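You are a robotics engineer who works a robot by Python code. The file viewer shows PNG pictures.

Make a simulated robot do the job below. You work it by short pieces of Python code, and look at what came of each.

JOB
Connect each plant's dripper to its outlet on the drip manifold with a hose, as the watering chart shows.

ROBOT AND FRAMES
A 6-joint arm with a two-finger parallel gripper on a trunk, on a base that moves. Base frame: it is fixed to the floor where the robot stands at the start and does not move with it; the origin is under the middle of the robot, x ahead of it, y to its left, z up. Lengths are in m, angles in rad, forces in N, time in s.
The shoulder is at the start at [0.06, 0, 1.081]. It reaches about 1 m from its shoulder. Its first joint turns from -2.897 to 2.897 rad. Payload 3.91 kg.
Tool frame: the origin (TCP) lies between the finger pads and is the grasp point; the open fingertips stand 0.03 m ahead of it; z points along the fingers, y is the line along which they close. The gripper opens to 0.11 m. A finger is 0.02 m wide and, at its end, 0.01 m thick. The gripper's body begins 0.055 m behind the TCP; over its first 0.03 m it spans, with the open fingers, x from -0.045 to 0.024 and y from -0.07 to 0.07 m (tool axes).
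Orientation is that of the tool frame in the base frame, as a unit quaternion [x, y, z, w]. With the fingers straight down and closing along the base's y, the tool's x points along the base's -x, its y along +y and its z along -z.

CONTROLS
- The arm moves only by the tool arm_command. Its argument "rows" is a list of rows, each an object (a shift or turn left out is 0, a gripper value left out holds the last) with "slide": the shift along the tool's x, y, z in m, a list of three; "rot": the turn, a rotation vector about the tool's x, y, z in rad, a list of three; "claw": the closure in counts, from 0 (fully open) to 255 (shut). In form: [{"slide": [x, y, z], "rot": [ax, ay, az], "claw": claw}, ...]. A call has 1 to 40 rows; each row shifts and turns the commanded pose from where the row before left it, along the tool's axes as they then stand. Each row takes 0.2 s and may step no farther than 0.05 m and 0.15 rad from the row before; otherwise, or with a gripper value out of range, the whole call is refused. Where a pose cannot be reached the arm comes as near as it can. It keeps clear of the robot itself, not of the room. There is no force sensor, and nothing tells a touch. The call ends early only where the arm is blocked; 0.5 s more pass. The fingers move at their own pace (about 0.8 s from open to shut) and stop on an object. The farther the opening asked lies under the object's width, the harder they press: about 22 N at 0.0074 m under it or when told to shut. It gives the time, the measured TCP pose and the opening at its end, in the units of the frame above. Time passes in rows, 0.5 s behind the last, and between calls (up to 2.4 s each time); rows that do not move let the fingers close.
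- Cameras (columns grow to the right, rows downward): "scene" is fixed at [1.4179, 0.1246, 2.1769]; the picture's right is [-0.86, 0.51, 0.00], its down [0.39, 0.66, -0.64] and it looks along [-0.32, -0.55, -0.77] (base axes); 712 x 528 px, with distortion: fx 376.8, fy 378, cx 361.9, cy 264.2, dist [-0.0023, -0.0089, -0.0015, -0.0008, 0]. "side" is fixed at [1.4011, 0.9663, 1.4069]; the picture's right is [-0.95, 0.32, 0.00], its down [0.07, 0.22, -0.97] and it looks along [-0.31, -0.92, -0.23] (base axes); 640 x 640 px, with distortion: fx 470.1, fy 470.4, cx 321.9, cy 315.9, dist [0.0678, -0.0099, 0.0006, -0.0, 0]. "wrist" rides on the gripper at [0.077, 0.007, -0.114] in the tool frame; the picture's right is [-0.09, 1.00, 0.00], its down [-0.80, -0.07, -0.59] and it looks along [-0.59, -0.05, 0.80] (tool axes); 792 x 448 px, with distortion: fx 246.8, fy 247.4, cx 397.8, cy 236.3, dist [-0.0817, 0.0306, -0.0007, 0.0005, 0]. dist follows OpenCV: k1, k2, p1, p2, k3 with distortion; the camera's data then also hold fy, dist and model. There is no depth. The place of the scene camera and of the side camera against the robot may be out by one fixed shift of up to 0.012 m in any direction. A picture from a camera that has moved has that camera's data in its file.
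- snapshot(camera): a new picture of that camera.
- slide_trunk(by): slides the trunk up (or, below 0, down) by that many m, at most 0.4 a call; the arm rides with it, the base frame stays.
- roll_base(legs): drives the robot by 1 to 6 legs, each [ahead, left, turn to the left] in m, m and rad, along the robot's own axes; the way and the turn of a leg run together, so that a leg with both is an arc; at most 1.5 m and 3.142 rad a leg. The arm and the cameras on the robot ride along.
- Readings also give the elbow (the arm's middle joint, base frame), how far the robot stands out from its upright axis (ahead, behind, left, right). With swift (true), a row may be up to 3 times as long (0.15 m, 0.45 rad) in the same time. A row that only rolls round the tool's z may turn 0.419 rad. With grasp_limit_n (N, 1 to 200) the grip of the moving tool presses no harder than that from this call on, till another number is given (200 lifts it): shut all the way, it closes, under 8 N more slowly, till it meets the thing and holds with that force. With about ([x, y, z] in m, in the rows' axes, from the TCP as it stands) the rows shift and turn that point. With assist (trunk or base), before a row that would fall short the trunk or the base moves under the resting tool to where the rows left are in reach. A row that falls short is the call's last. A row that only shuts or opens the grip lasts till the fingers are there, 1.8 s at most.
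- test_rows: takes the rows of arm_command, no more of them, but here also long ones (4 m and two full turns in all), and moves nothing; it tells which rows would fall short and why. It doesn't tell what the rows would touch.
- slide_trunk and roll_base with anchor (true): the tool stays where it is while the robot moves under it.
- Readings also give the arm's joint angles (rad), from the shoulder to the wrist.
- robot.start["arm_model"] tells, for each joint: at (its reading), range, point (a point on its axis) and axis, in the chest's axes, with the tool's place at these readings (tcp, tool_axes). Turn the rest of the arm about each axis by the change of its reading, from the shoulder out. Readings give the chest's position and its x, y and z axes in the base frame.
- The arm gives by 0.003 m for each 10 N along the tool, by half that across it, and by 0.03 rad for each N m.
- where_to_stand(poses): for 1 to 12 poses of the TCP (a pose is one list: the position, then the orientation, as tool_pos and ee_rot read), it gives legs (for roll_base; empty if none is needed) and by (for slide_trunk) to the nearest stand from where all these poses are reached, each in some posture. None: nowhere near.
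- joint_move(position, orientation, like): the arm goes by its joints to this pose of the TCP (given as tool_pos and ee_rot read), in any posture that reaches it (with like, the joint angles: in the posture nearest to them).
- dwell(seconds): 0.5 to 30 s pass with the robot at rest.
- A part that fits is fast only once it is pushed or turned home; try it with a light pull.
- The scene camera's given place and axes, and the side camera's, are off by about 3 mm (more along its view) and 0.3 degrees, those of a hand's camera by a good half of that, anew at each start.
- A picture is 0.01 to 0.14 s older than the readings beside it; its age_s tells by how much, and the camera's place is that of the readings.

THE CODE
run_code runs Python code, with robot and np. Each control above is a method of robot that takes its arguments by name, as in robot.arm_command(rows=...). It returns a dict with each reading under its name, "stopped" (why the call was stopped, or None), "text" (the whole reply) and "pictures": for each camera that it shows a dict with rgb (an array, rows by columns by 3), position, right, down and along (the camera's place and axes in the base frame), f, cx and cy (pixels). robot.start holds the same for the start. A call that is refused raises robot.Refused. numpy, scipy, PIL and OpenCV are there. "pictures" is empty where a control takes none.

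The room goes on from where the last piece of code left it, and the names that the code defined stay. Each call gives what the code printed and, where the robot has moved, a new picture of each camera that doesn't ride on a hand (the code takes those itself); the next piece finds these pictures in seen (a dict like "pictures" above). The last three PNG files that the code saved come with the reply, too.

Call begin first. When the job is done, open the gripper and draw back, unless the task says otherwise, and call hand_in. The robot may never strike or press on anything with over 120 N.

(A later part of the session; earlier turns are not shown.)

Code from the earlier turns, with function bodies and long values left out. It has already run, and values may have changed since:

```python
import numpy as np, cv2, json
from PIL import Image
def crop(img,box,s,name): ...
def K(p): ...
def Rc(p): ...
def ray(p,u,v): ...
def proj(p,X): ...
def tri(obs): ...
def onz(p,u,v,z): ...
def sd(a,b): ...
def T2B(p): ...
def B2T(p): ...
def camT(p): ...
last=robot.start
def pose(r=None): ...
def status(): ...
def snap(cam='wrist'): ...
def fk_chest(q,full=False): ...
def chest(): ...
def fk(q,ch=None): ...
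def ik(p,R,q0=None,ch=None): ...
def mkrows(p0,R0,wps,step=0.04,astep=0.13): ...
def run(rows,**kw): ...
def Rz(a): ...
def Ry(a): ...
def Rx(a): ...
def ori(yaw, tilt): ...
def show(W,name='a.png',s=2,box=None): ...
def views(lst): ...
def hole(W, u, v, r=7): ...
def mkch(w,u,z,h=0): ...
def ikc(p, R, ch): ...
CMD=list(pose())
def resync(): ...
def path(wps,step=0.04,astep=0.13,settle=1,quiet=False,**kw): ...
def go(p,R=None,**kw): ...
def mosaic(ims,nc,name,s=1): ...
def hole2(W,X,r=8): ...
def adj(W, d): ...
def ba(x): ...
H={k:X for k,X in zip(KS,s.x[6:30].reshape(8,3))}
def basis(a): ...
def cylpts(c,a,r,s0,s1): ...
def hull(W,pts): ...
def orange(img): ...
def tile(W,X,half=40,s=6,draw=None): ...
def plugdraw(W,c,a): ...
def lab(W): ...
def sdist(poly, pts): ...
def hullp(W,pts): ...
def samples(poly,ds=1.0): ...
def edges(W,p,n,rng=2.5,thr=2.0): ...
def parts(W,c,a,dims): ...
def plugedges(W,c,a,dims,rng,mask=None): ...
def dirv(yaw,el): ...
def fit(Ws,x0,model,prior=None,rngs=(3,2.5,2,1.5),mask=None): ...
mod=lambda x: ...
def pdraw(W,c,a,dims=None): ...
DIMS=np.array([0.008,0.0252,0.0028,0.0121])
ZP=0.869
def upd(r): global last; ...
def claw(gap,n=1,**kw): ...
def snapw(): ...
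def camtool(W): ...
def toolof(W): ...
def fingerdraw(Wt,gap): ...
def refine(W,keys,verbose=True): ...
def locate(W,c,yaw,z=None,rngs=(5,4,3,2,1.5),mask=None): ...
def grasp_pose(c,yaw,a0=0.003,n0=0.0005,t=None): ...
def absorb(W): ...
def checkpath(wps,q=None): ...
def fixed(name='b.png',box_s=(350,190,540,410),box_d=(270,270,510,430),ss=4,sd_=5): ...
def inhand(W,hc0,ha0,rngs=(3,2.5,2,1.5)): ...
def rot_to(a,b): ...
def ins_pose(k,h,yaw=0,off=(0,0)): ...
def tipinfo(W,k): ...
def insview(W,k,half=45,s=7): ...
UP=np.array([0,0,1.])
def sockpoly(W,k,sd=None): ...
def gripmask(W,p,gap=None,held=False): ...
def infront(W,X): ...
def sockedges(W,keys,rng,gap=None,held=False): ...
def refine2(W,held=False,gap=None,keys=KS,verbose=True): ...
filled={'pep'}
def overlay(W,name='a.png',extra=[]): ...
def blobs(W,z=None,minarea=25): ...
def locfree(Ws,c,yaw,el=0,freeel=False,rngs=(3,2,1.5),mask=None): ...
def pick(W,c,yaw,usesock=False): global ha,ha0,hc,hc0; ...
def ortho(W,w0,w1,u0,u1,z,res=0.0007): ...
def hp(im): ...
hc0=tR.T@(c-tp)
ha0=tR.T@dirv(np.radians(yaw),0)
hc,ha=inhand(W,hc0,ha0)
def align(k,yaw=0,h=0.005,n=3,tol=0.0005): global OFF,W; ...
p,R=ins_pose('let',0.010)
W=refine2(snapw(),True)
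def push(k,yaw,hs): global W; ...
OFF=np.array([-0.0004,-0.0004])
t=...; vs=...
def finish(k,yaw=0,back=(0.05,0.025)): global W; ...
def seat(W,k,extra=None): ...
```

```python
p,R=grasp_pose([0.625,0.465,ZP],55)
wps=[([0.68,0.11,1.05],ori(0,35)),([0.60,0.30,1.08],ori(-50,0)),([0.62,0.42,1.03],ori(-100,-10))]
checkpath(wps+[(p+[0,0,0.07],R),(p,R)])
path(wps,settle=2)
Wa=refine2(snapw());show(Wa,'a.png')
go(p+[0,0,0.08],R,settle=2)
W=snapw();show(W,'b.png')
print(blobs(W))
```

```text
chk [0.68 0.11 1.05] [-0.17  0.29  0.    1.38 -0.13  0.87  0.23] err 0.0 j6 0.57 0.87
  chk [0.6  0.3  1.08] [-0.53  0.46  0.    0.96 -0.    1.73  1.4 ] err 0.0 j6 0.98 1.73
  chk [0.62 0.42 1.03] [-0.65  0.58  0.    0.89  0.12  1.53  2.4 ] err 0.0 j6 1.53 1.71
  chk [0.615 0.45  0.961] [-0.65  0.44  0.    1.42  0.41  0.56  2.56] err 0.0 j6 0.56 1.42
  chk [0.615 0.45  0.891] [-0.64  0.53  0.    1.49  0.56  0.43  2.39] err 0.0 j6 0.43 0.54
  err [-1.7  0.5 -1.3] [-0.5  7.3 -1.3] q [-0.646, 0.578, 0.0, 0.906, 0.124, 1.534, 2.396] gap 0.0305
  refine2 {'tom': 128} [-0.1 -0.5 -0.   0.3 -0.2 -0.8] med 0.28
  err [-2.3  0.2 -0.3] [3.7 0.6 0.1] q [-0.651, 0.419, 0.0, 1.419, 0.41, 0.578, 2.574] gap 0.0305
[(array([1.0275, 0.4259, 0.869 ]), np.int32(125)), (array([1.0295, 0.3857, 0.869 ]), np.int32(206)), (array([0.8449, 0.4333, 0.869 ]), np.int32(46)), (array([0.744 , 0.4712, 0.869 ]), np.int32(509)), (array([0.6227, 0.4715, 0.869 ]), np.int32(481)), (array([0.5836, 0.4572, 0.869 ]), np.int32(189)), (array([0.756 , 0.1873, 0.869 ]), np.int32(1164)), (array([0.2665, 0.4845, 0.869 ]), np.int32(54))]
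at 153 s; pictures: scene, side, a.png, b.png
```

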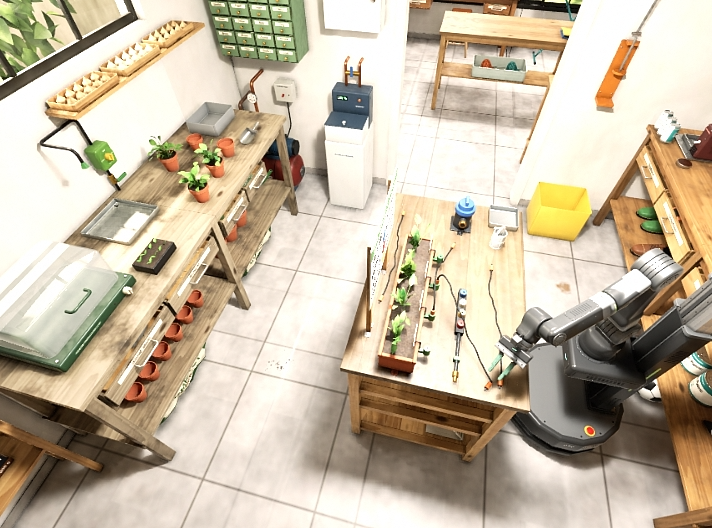

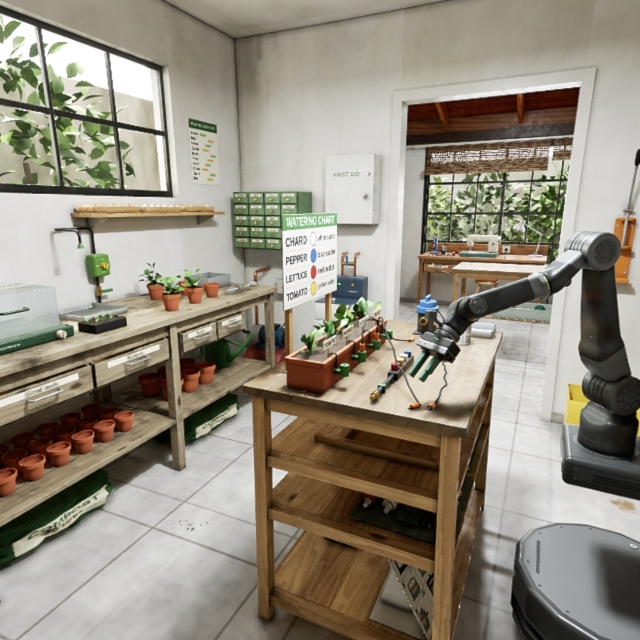

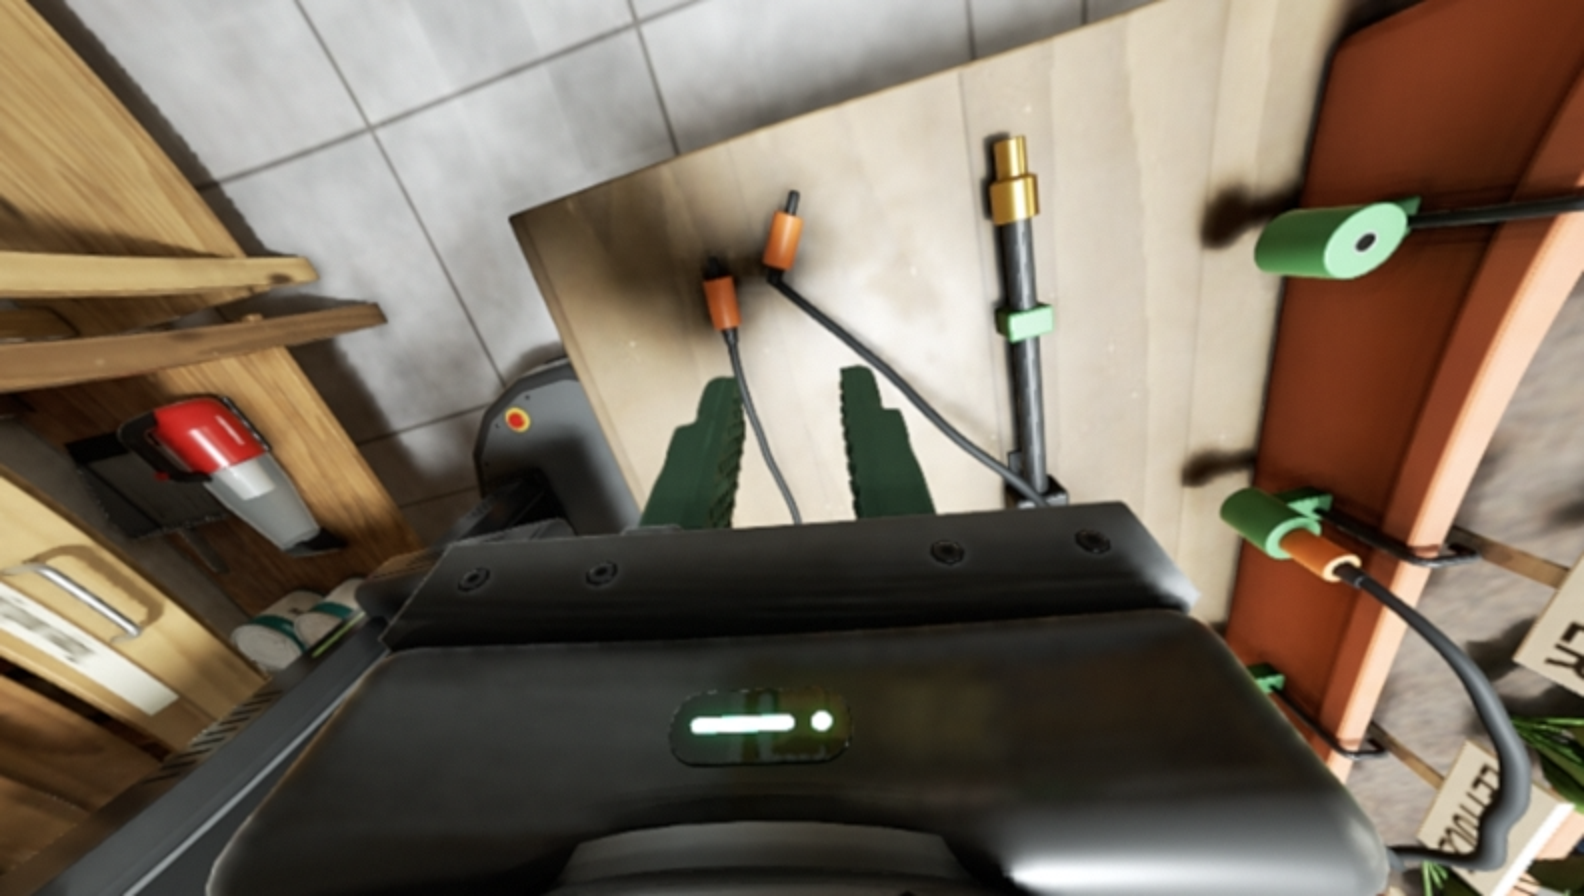

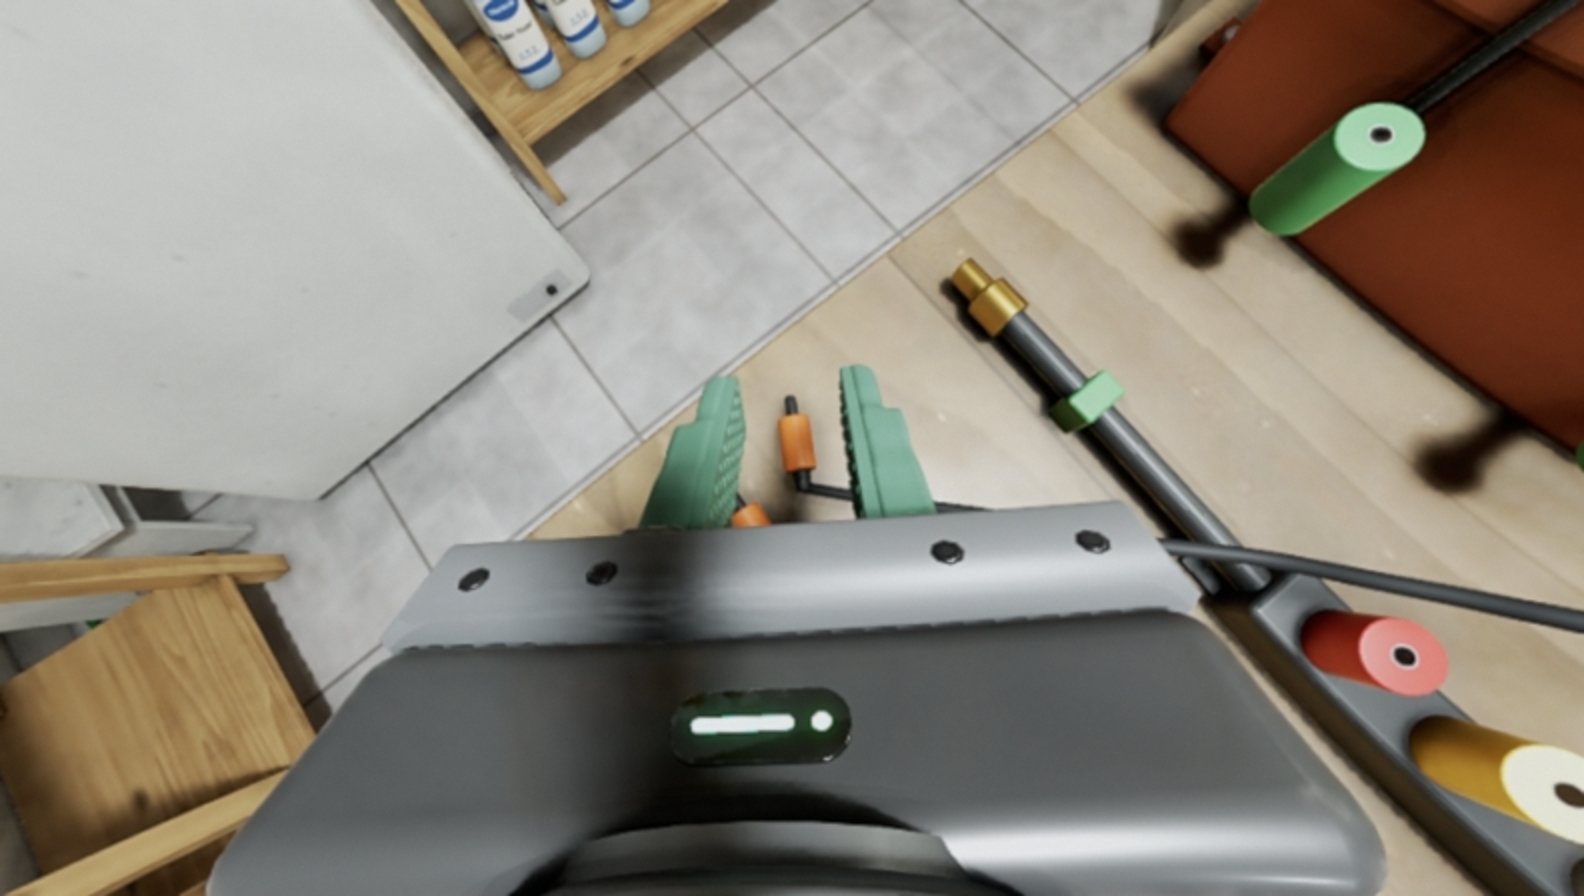

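```python
c,yaw=locate(W,[0.6227,0.4715,ZP],57)
locfree([W,Wa],c,yaw,0,True)
corner=lambda p,R:(p+R@[-0.01,0,0.03])[2]
def pick(W,c,yaw,a0=0.0025,lift=0.04):
    global hc0,ha0,hc,ha
    c,yaw=locate(W,c,yaw);tl=[tile(W,c,40,5,pdraw(W,c,dirv(np.radians(yaw),0)))]
    errs=[toolof(W)[0]-W['cmd'][0]]
    p,R=grasp_pose(c,yaw,a0,-0.002)
    go(p+[0,0,0.015],R,step=0.015,settle=2)
    W=snapw();errs.append(toolof(W)[0]-W['cmd'][0])
    c,yaw=locate(W,c,yaw,rngs=(4,3,2,1.5));tl.append(tile(W,c,40,5,pdraw(W,c,dirv(np.radians(yaw),0))))
    absorb(W);CMD[0][2]+=(np.mean(errs,0)-errs[-1])[2]
    p,R=grasp_pose(c,yaw,a0,-0.0025)
    go(p,R,step=0.005,settle=2)
    W=snapw();print('  corner',round(corner(*pose()),4),round(corner(*fk(last['joint angles'])[:2]),4))
    W['position']=W['position']+[0,0,0.860-corner(*toolof(W))]
    c,yaw=locate(W,c,yaw,rngs=(4,3,2,1.5));locfree([W],c,yaw);tl.append(tile(W,c,40,5,pdraw(W,c,dirv(np.radians(yaw),0))))
    tp,tR=toolof(W);hc0=tR.T@(c-tp);ha0=tR.T@dirv(np.radians(yaw),0);print('  in hand',hc0,ha0)
    if abs(hc0[1])>0.004 or np.linalg.norm(hc0-[0,0,0.0275])>0.005: mosaic(tl,4,'a.png');raise RuntimeError('off')
    claw(0.0,2)
    path([(CMD[0]+[0,0,0.012],CMD[1],0.004),(CMD[0]+[0,0,lift],CMD[1],0.01)],settle=1)
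    W=snapw();hc,ha=inhand(W,hc0,ha0)
    tl.append(tile(camtool(W),hc,40,5,pdraw(camtool(W),hc,ha)));mosaic(tl,4,'a.png');return W
W=pick(W,c,yaw);S,D=fixed()
```

```text
plug [0.6226 0.4705 0.869 ] yaw 59.6 rms 0.35
  free [0.6231 0.4708 0.8663] yaw 59.7 el 1.6 rms 0.41
  plug [0.6226 0.4705 0.869 ] yaw 59.6 rms 0.35
  err [-1.5 -0.6  1.5] [0.  4.2 2. ] q [-0.62, 0.511, 0.0, 1.457, 0.627, 0.522, 2.274] gap 0.0305
  plug [0.6225 0.4694 0.869 ] yaw 60.7 rms 0.22
  err [-0.6  2.2  0.3] [ 2.4 -5.4 -2.2] q [-0.609, 0.539, 0.0, 1.459, 0.689, 0.508, 2.189] gap 0.0309
  corner 0.8598 0.8618
  plug [0.623  0.4713 0.869 ] yaw 60.4 rms 0.3
  free [0.6234 0.4723 0.8663] yaw 60.4 el -0.0 rms 0.23
  in hand [-0.0011  0.0005  0.0262] [0.7049 0.0075 0.7093]
  claw 255 gap 0.0147
  err [1.3 1.8 0.2] [ 1.5 -2.3 -1.6] q [-0.618, 0.489, 0.0, 1.422, 0.593, 0.574, 2.302] gap 0.0147
  inhand [-0.9  0.1 26.4] shift [0.32 0.14] rms 0.3
at 159 s; pictures: scene, side, a.png, b.png
```

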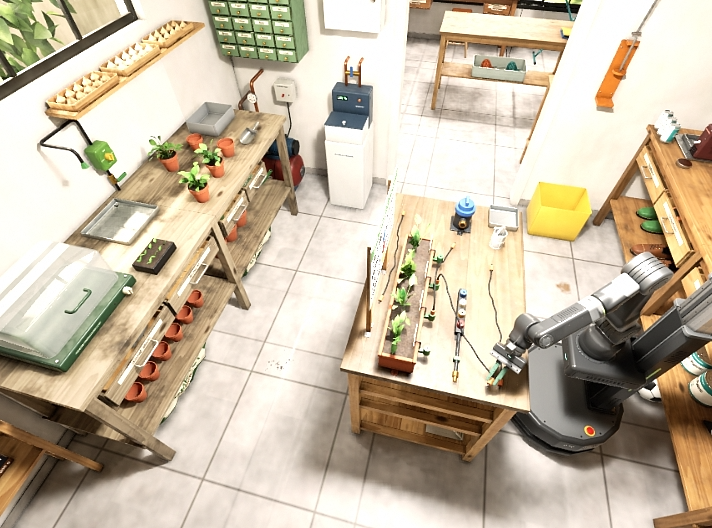

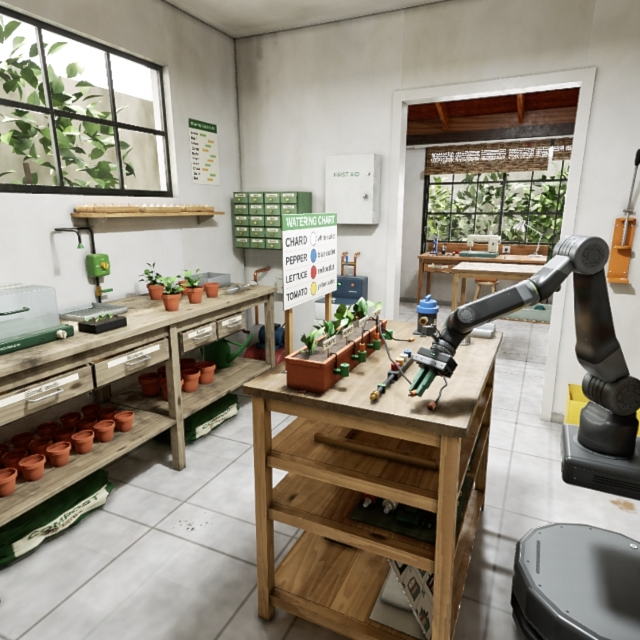

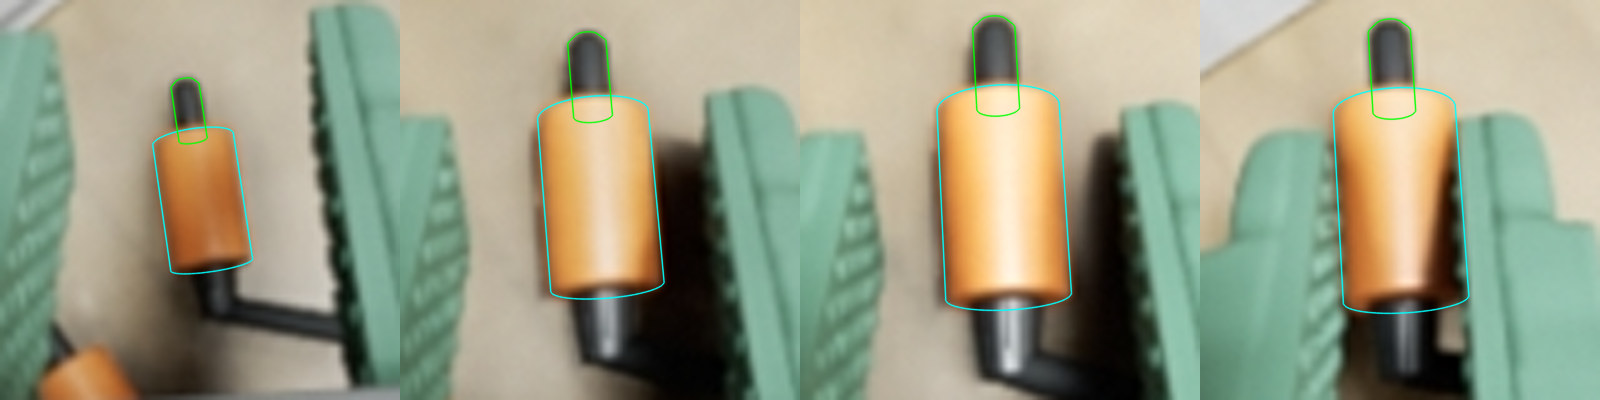

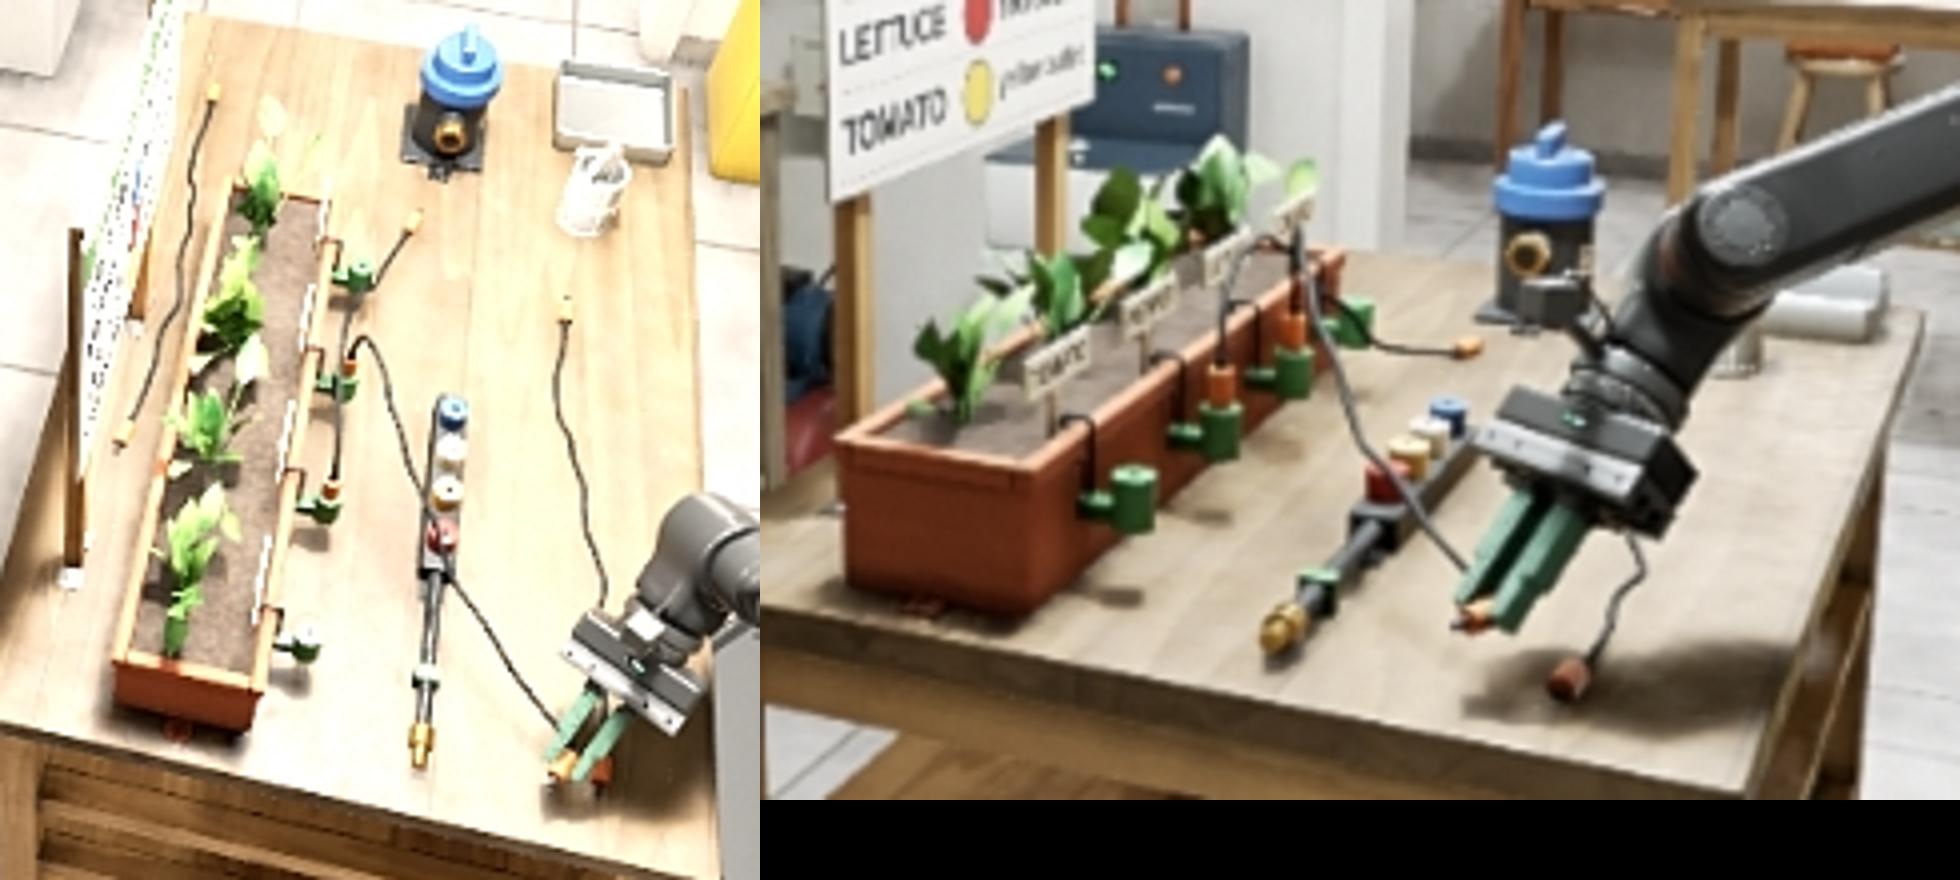

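```python
wps=[([0.63,0.45,0.99],ori(-115,-20)),([0.67,0.46,1.02],ori(-80,15)),([0.72,0.47,1.02],ori(-35,35)),([0.77,0.46,1.01],ori(0,45))]
checkpath(wps)
path(wps,step=0.02,astep=0.1,settle=2)
S,D=fixed('a.png')
go([0.77,0.38,1.0],step=0.015,settle=2)
W=refine2(snapw(),True);_=inhand(W,hc0,ha0);show(W,'c.png');S,D=fixed()
```

```text
chk [0.63 0.45 0.99] [-0.66  0.57  0.    1.05  0.17  1.21  2.63] err 0.0 j6 0.64 1.21
  chk [0.67 0.46 1.02] [-0.75  0.92  0.    0.44 -0.23  1.93  2.08] err 0.0 j6 1.32 1.93
  chk [0.72 0.47 1.02] [-0.8   0.87  0.    0.66 -0.6   1.51  1.42] err 0.0 j6 1.51 1.9
  chk [0.77 0.46 1.01] [-0.71  0.75  0.    0.97 -0.64  0.88  0.99] err 0.0 j6 0.88 1.43
  err [0.4 1.  0.7] [ 1.5 -9.1  1.6] q [-0.716, 0.744, 0.0, 0.983, -0.654, 0.874, 1.005] gap 0.0147
  err [-1.3  1.7 -0.4] [-0.2 -5.8 -3.2] q [-0.611, 0.648, 0.0, 1.178, -0.656, 0.735, 0.977] gap 0.0148
  refine2 {'yel': 188, 'red': 172, 'let': 78, 'pep': 74, 'tom': 87} [-0.2  0.8  1.3  1.1  1.6 -0.9] med 0.24
  inhand [-0.8  0.1 26.5] shift [0.47 0.08] rms 0.35
at 167 s; pictures: scene, side, a.png, c.png, b.png
```

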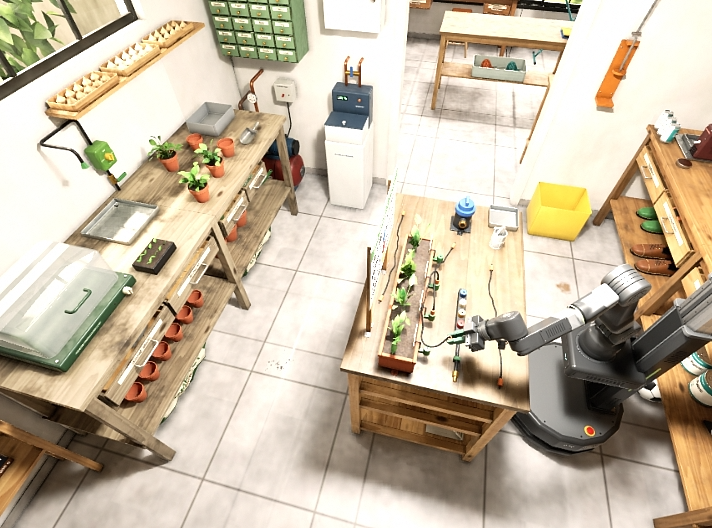

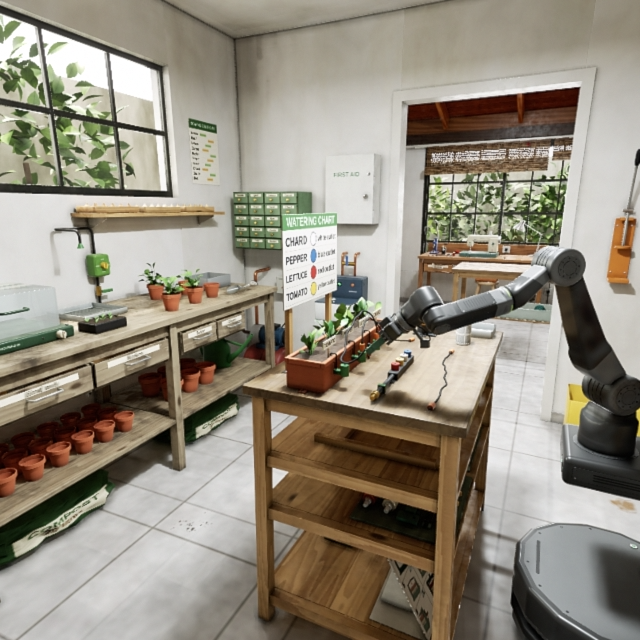

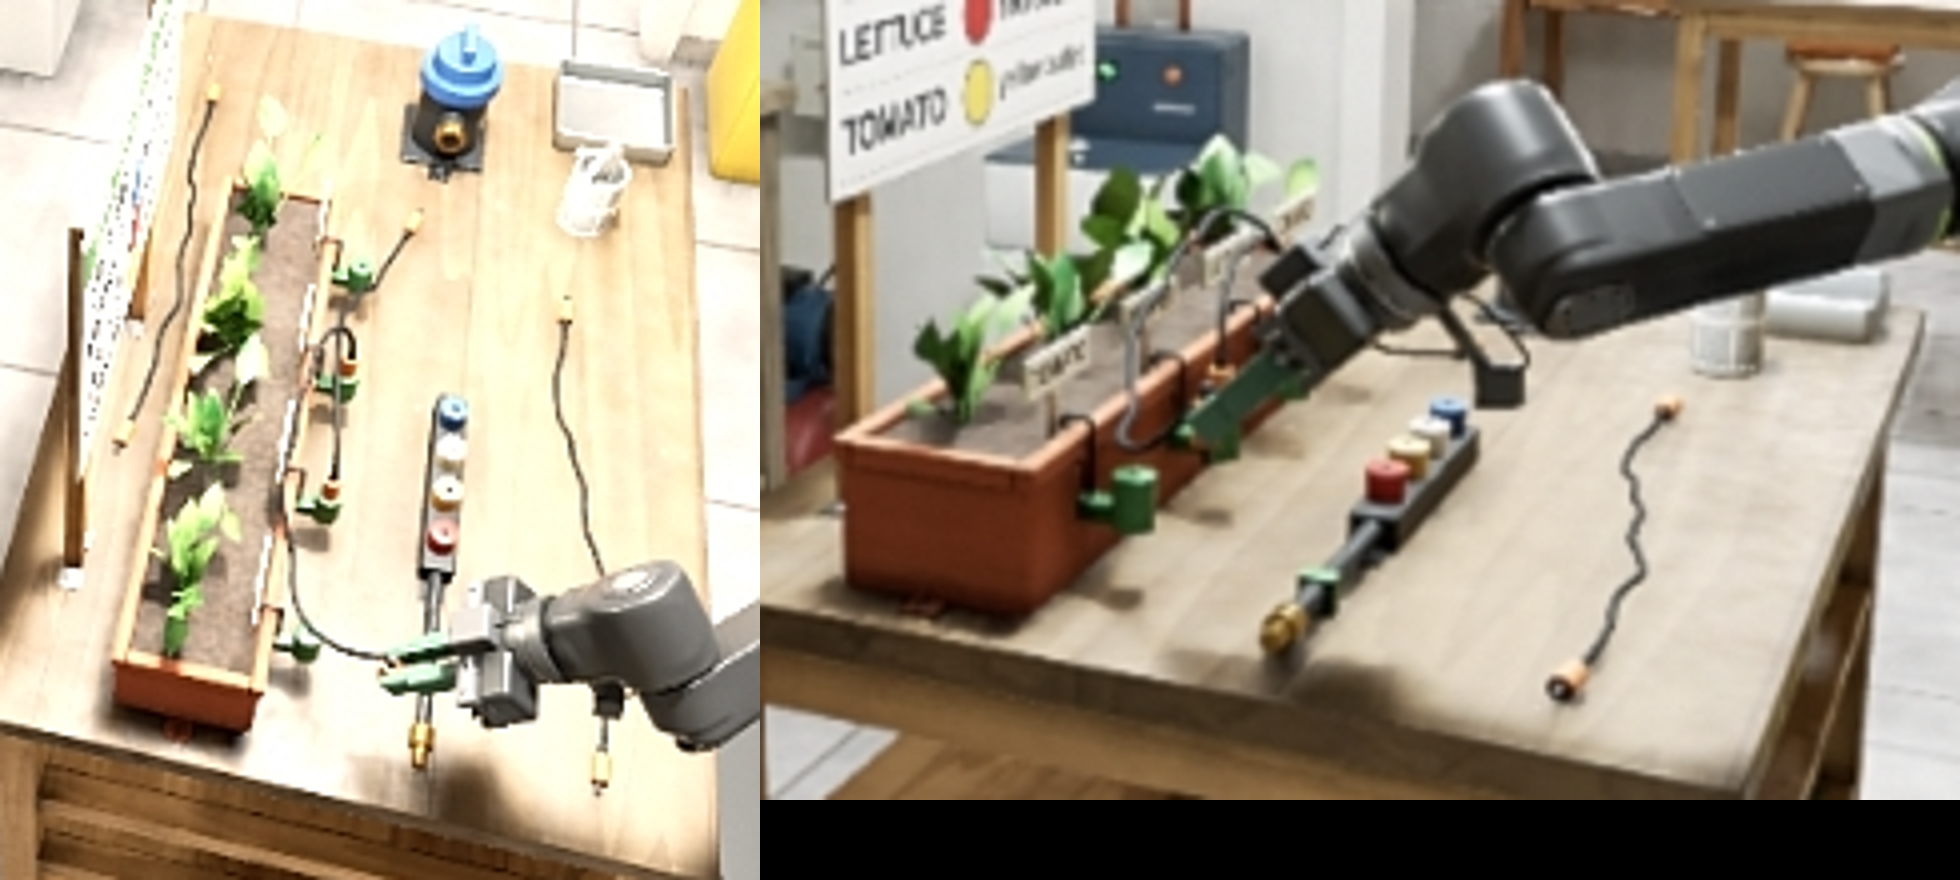

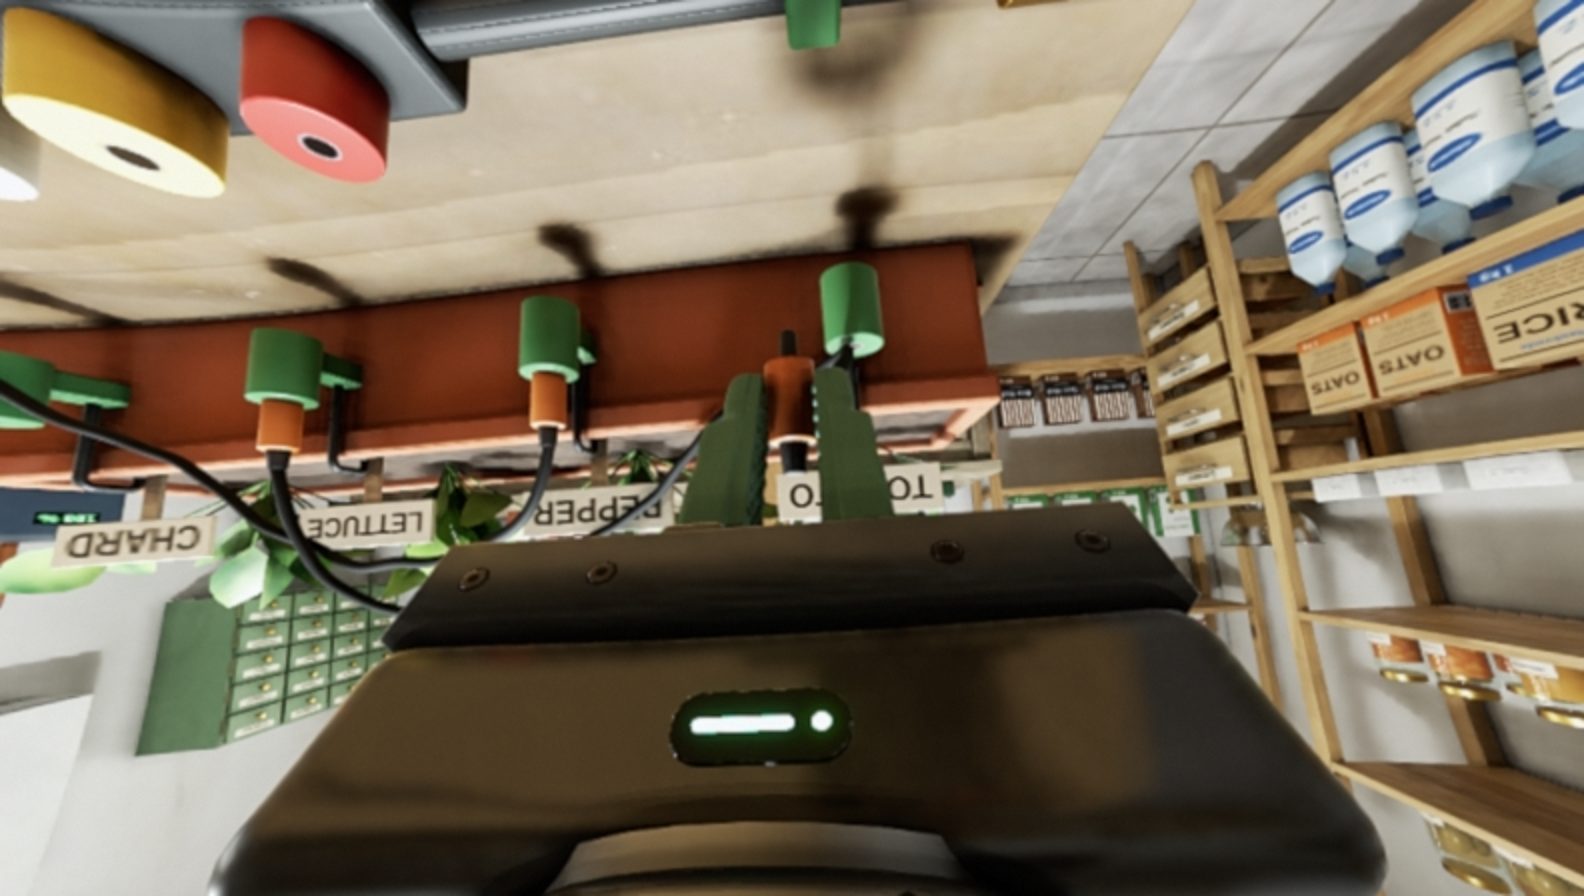

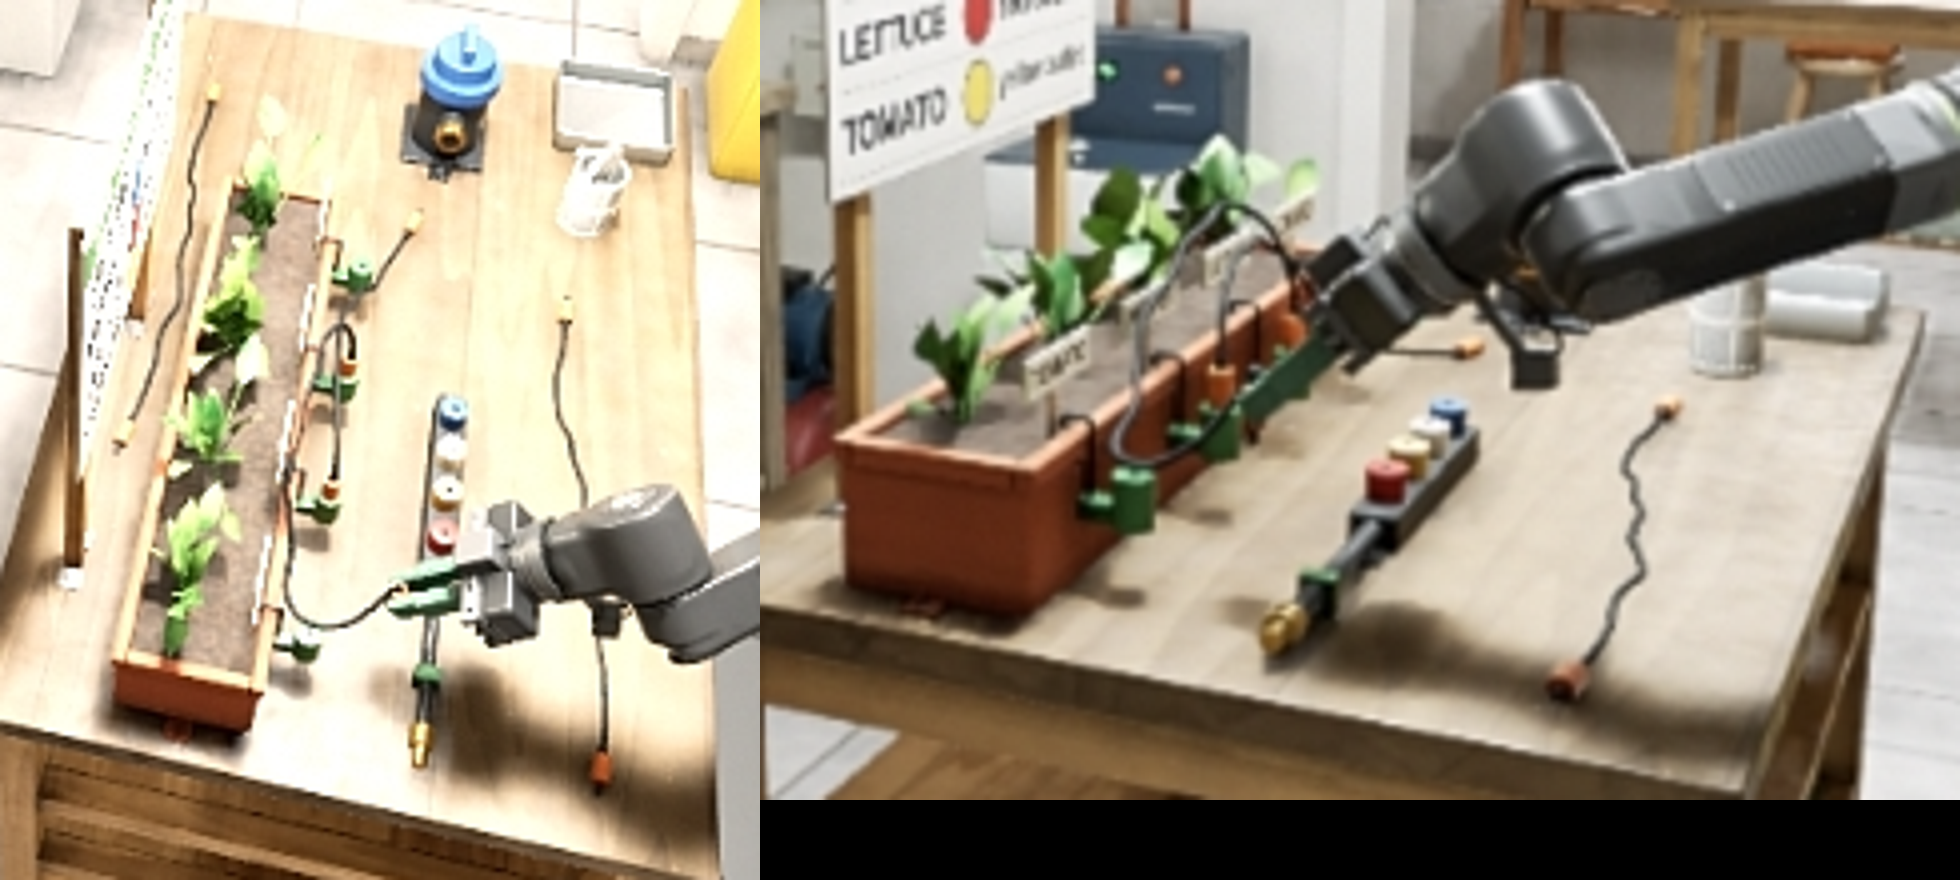

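```python
absorb(W)
p,R=ins_pose('red',0.012)
wps=[(p+[0.005,0.04,0.02],R),(p,R)];checkpath(wps)
path(wps,step=0.015,settle=3)
W=refine2(snapw(),True);tipinfo(W,'red');absorb(W);_=inhand(W,hc0,ha0)
align('red',n=2,tol=0.0008)
Image.fromarray(insview(W,'red')).save('a.png');overlay(W,'c.png');S,D=fixed()
```

```text
chk [0.728 0.3   0.985] [-0.51  0.5   0.    1.45 -0.68  0.59  0.97] err 0.0 j6 0.59 0.72
  chk [0.723 0.26  0.965] [-0.44  0.48  0.    1.55 -0.7   0.49  0.97] err 0.0 j6 0.49 0.57
  err [ 0.3 -1.   1. ] [-3.5 -0.6 -2.9] q [-0.445, 0.473, 0.0, 1.55, -0.707, 0.489, 0.972] gap 0.0148
  refine2 {'blue': 107, 'wh': 104, 'yel': 104, 'red': 106, 'cha': 77, 'let': 62, 'tom': 80} [-0.3 -0.9 -0.   1.   2.1 -0.6] med 0.23
  tip-hole mm [ 0.9  -1.8  12.86] axis [ 0.    -0.001 -1.   ]
  inhand [-0.6  0.1 26.6] shift [0.62 0.14] rms 0.58
  refine2 {'blue': 108, 'wh': 102, 'yel': 104, 'red': 98, 'cha': 78, 'let': 61, 'tom': 80} [ 0.2  0.8  0.9 -0.2  1.4  0.3] med 0.25
  tip-hole mm [1.2  0.13 4.75] axis [ 0.002 -0.    -1.   ]
  refine2 {'blue': 107, 'wh': 103, 'yel': 104, 'red': 96, 'cha': 77, 'let': 62, 'tom': 80} [-0.8 -0.2  0.4  1.3  1.9  0.7] med 0.22
  tip-hole mm [ 0.07 -0.26  4.31] axis [ 0.002 -0.001 -1.   ]
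at 173 s; pictures: scene, side, a.png, c.png, b.png
```

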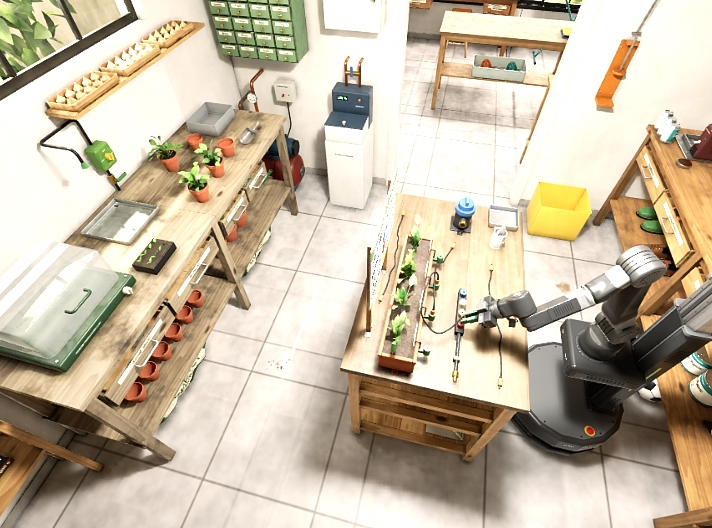

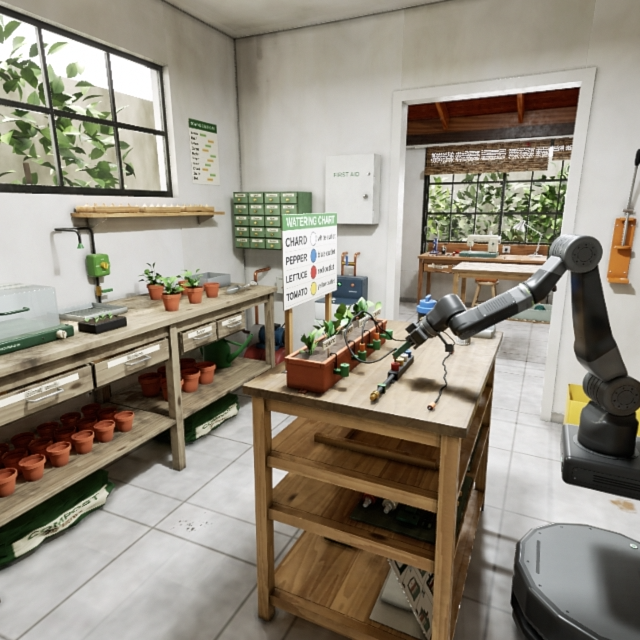

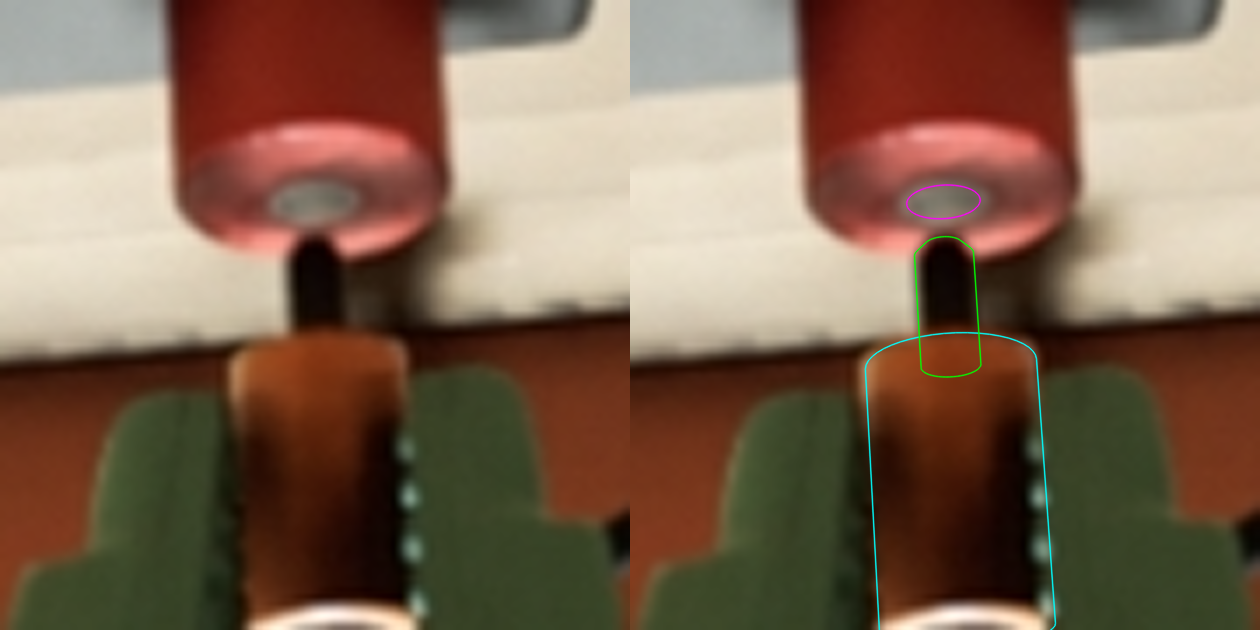

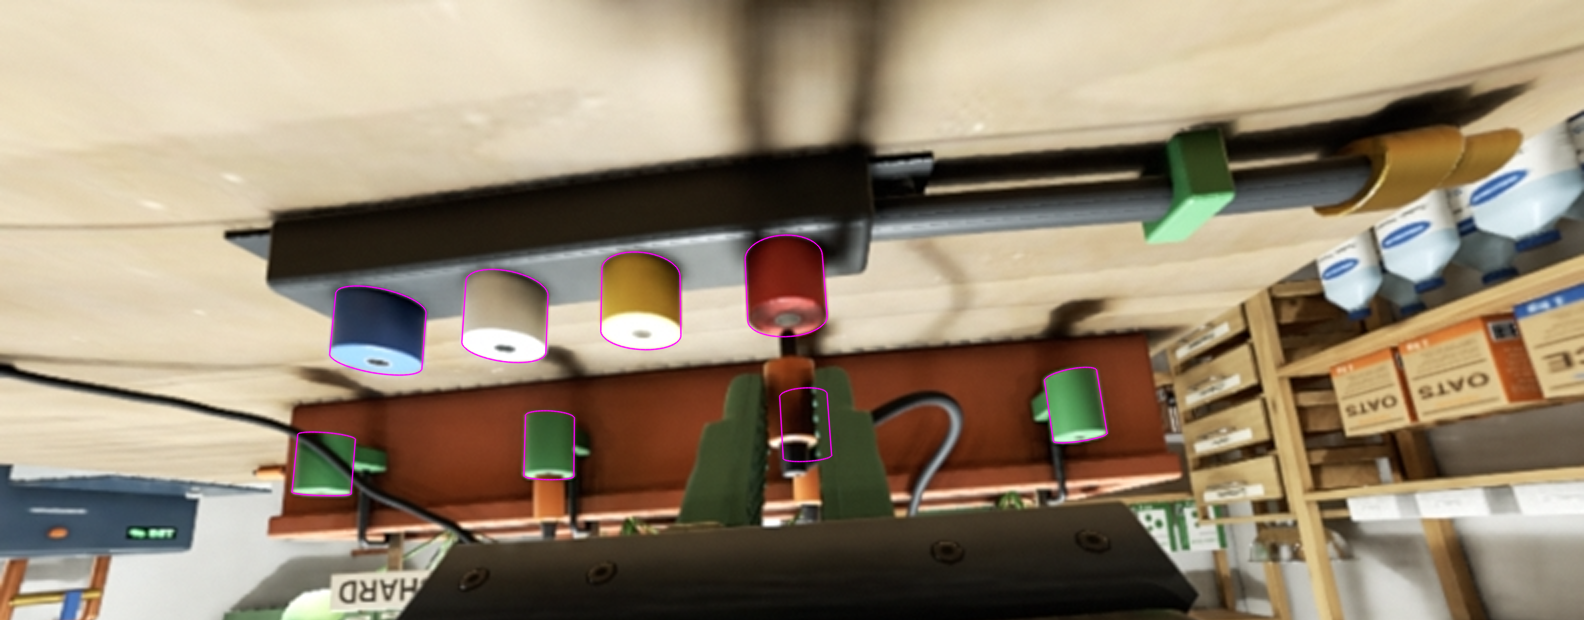

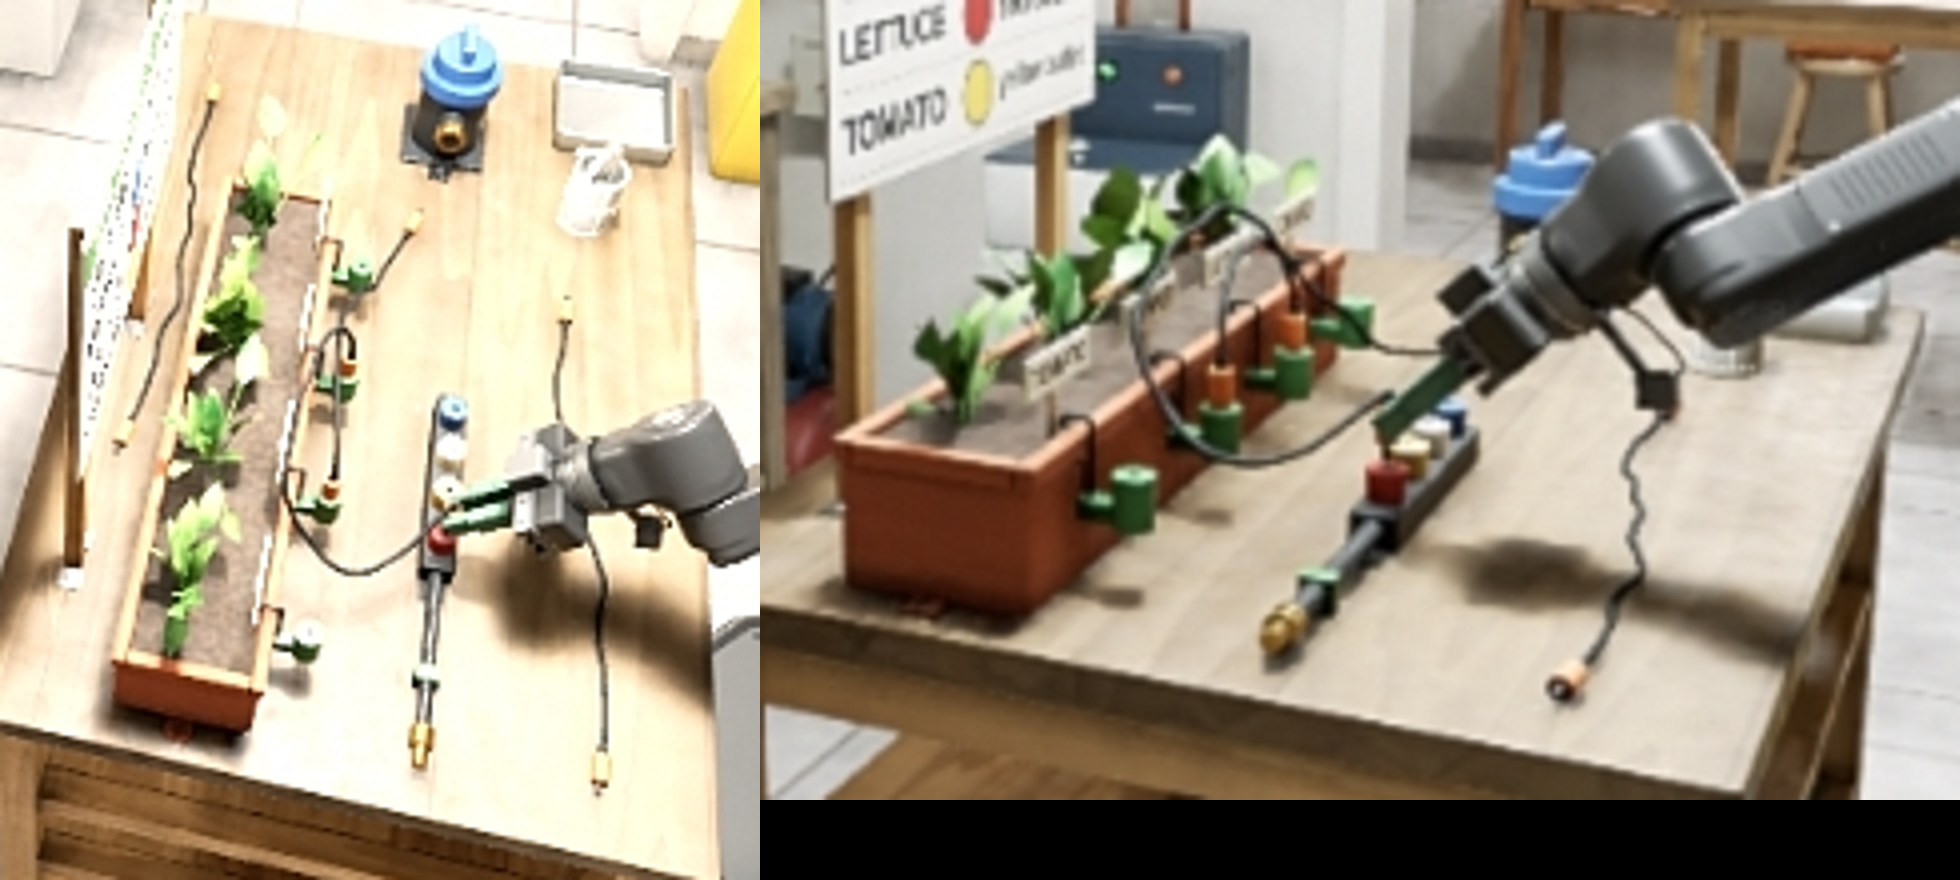

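```python
def insert(k,yaw=0):
    vs,t=push(k,yaw,[-0.004])
    if t[2]<-0.0022:
        v2,t=push(k,yaw,[-0.010,-0.016,-0.0195]);vs+=v2
    mosaic(vs,2,'b.png');return t
t=insert('red')
```

```text
h -0.004 gap 0.0148  tip-hole mm [-0.64  0.09 -3.27] axis [ 0.006  0.001 -1.   ]
h -0.01 gap 0.0148  tip-hole mm [-0.67  0.16 -6.85] axis [ 0.013 -0.    -1.   ]
h -0.016 gap 0.0148  tip-hole mm [ -0.52   0.17 -11.71] axis [ 0.012  0.    -1.   ]
h -0.0195 gap 0.0148  tip-hole mm [ -0.45   0.2  -11.77] axis [ 0.018  0.001 -1.   ]
at 178 s; pictures: scene, side, b.png
```

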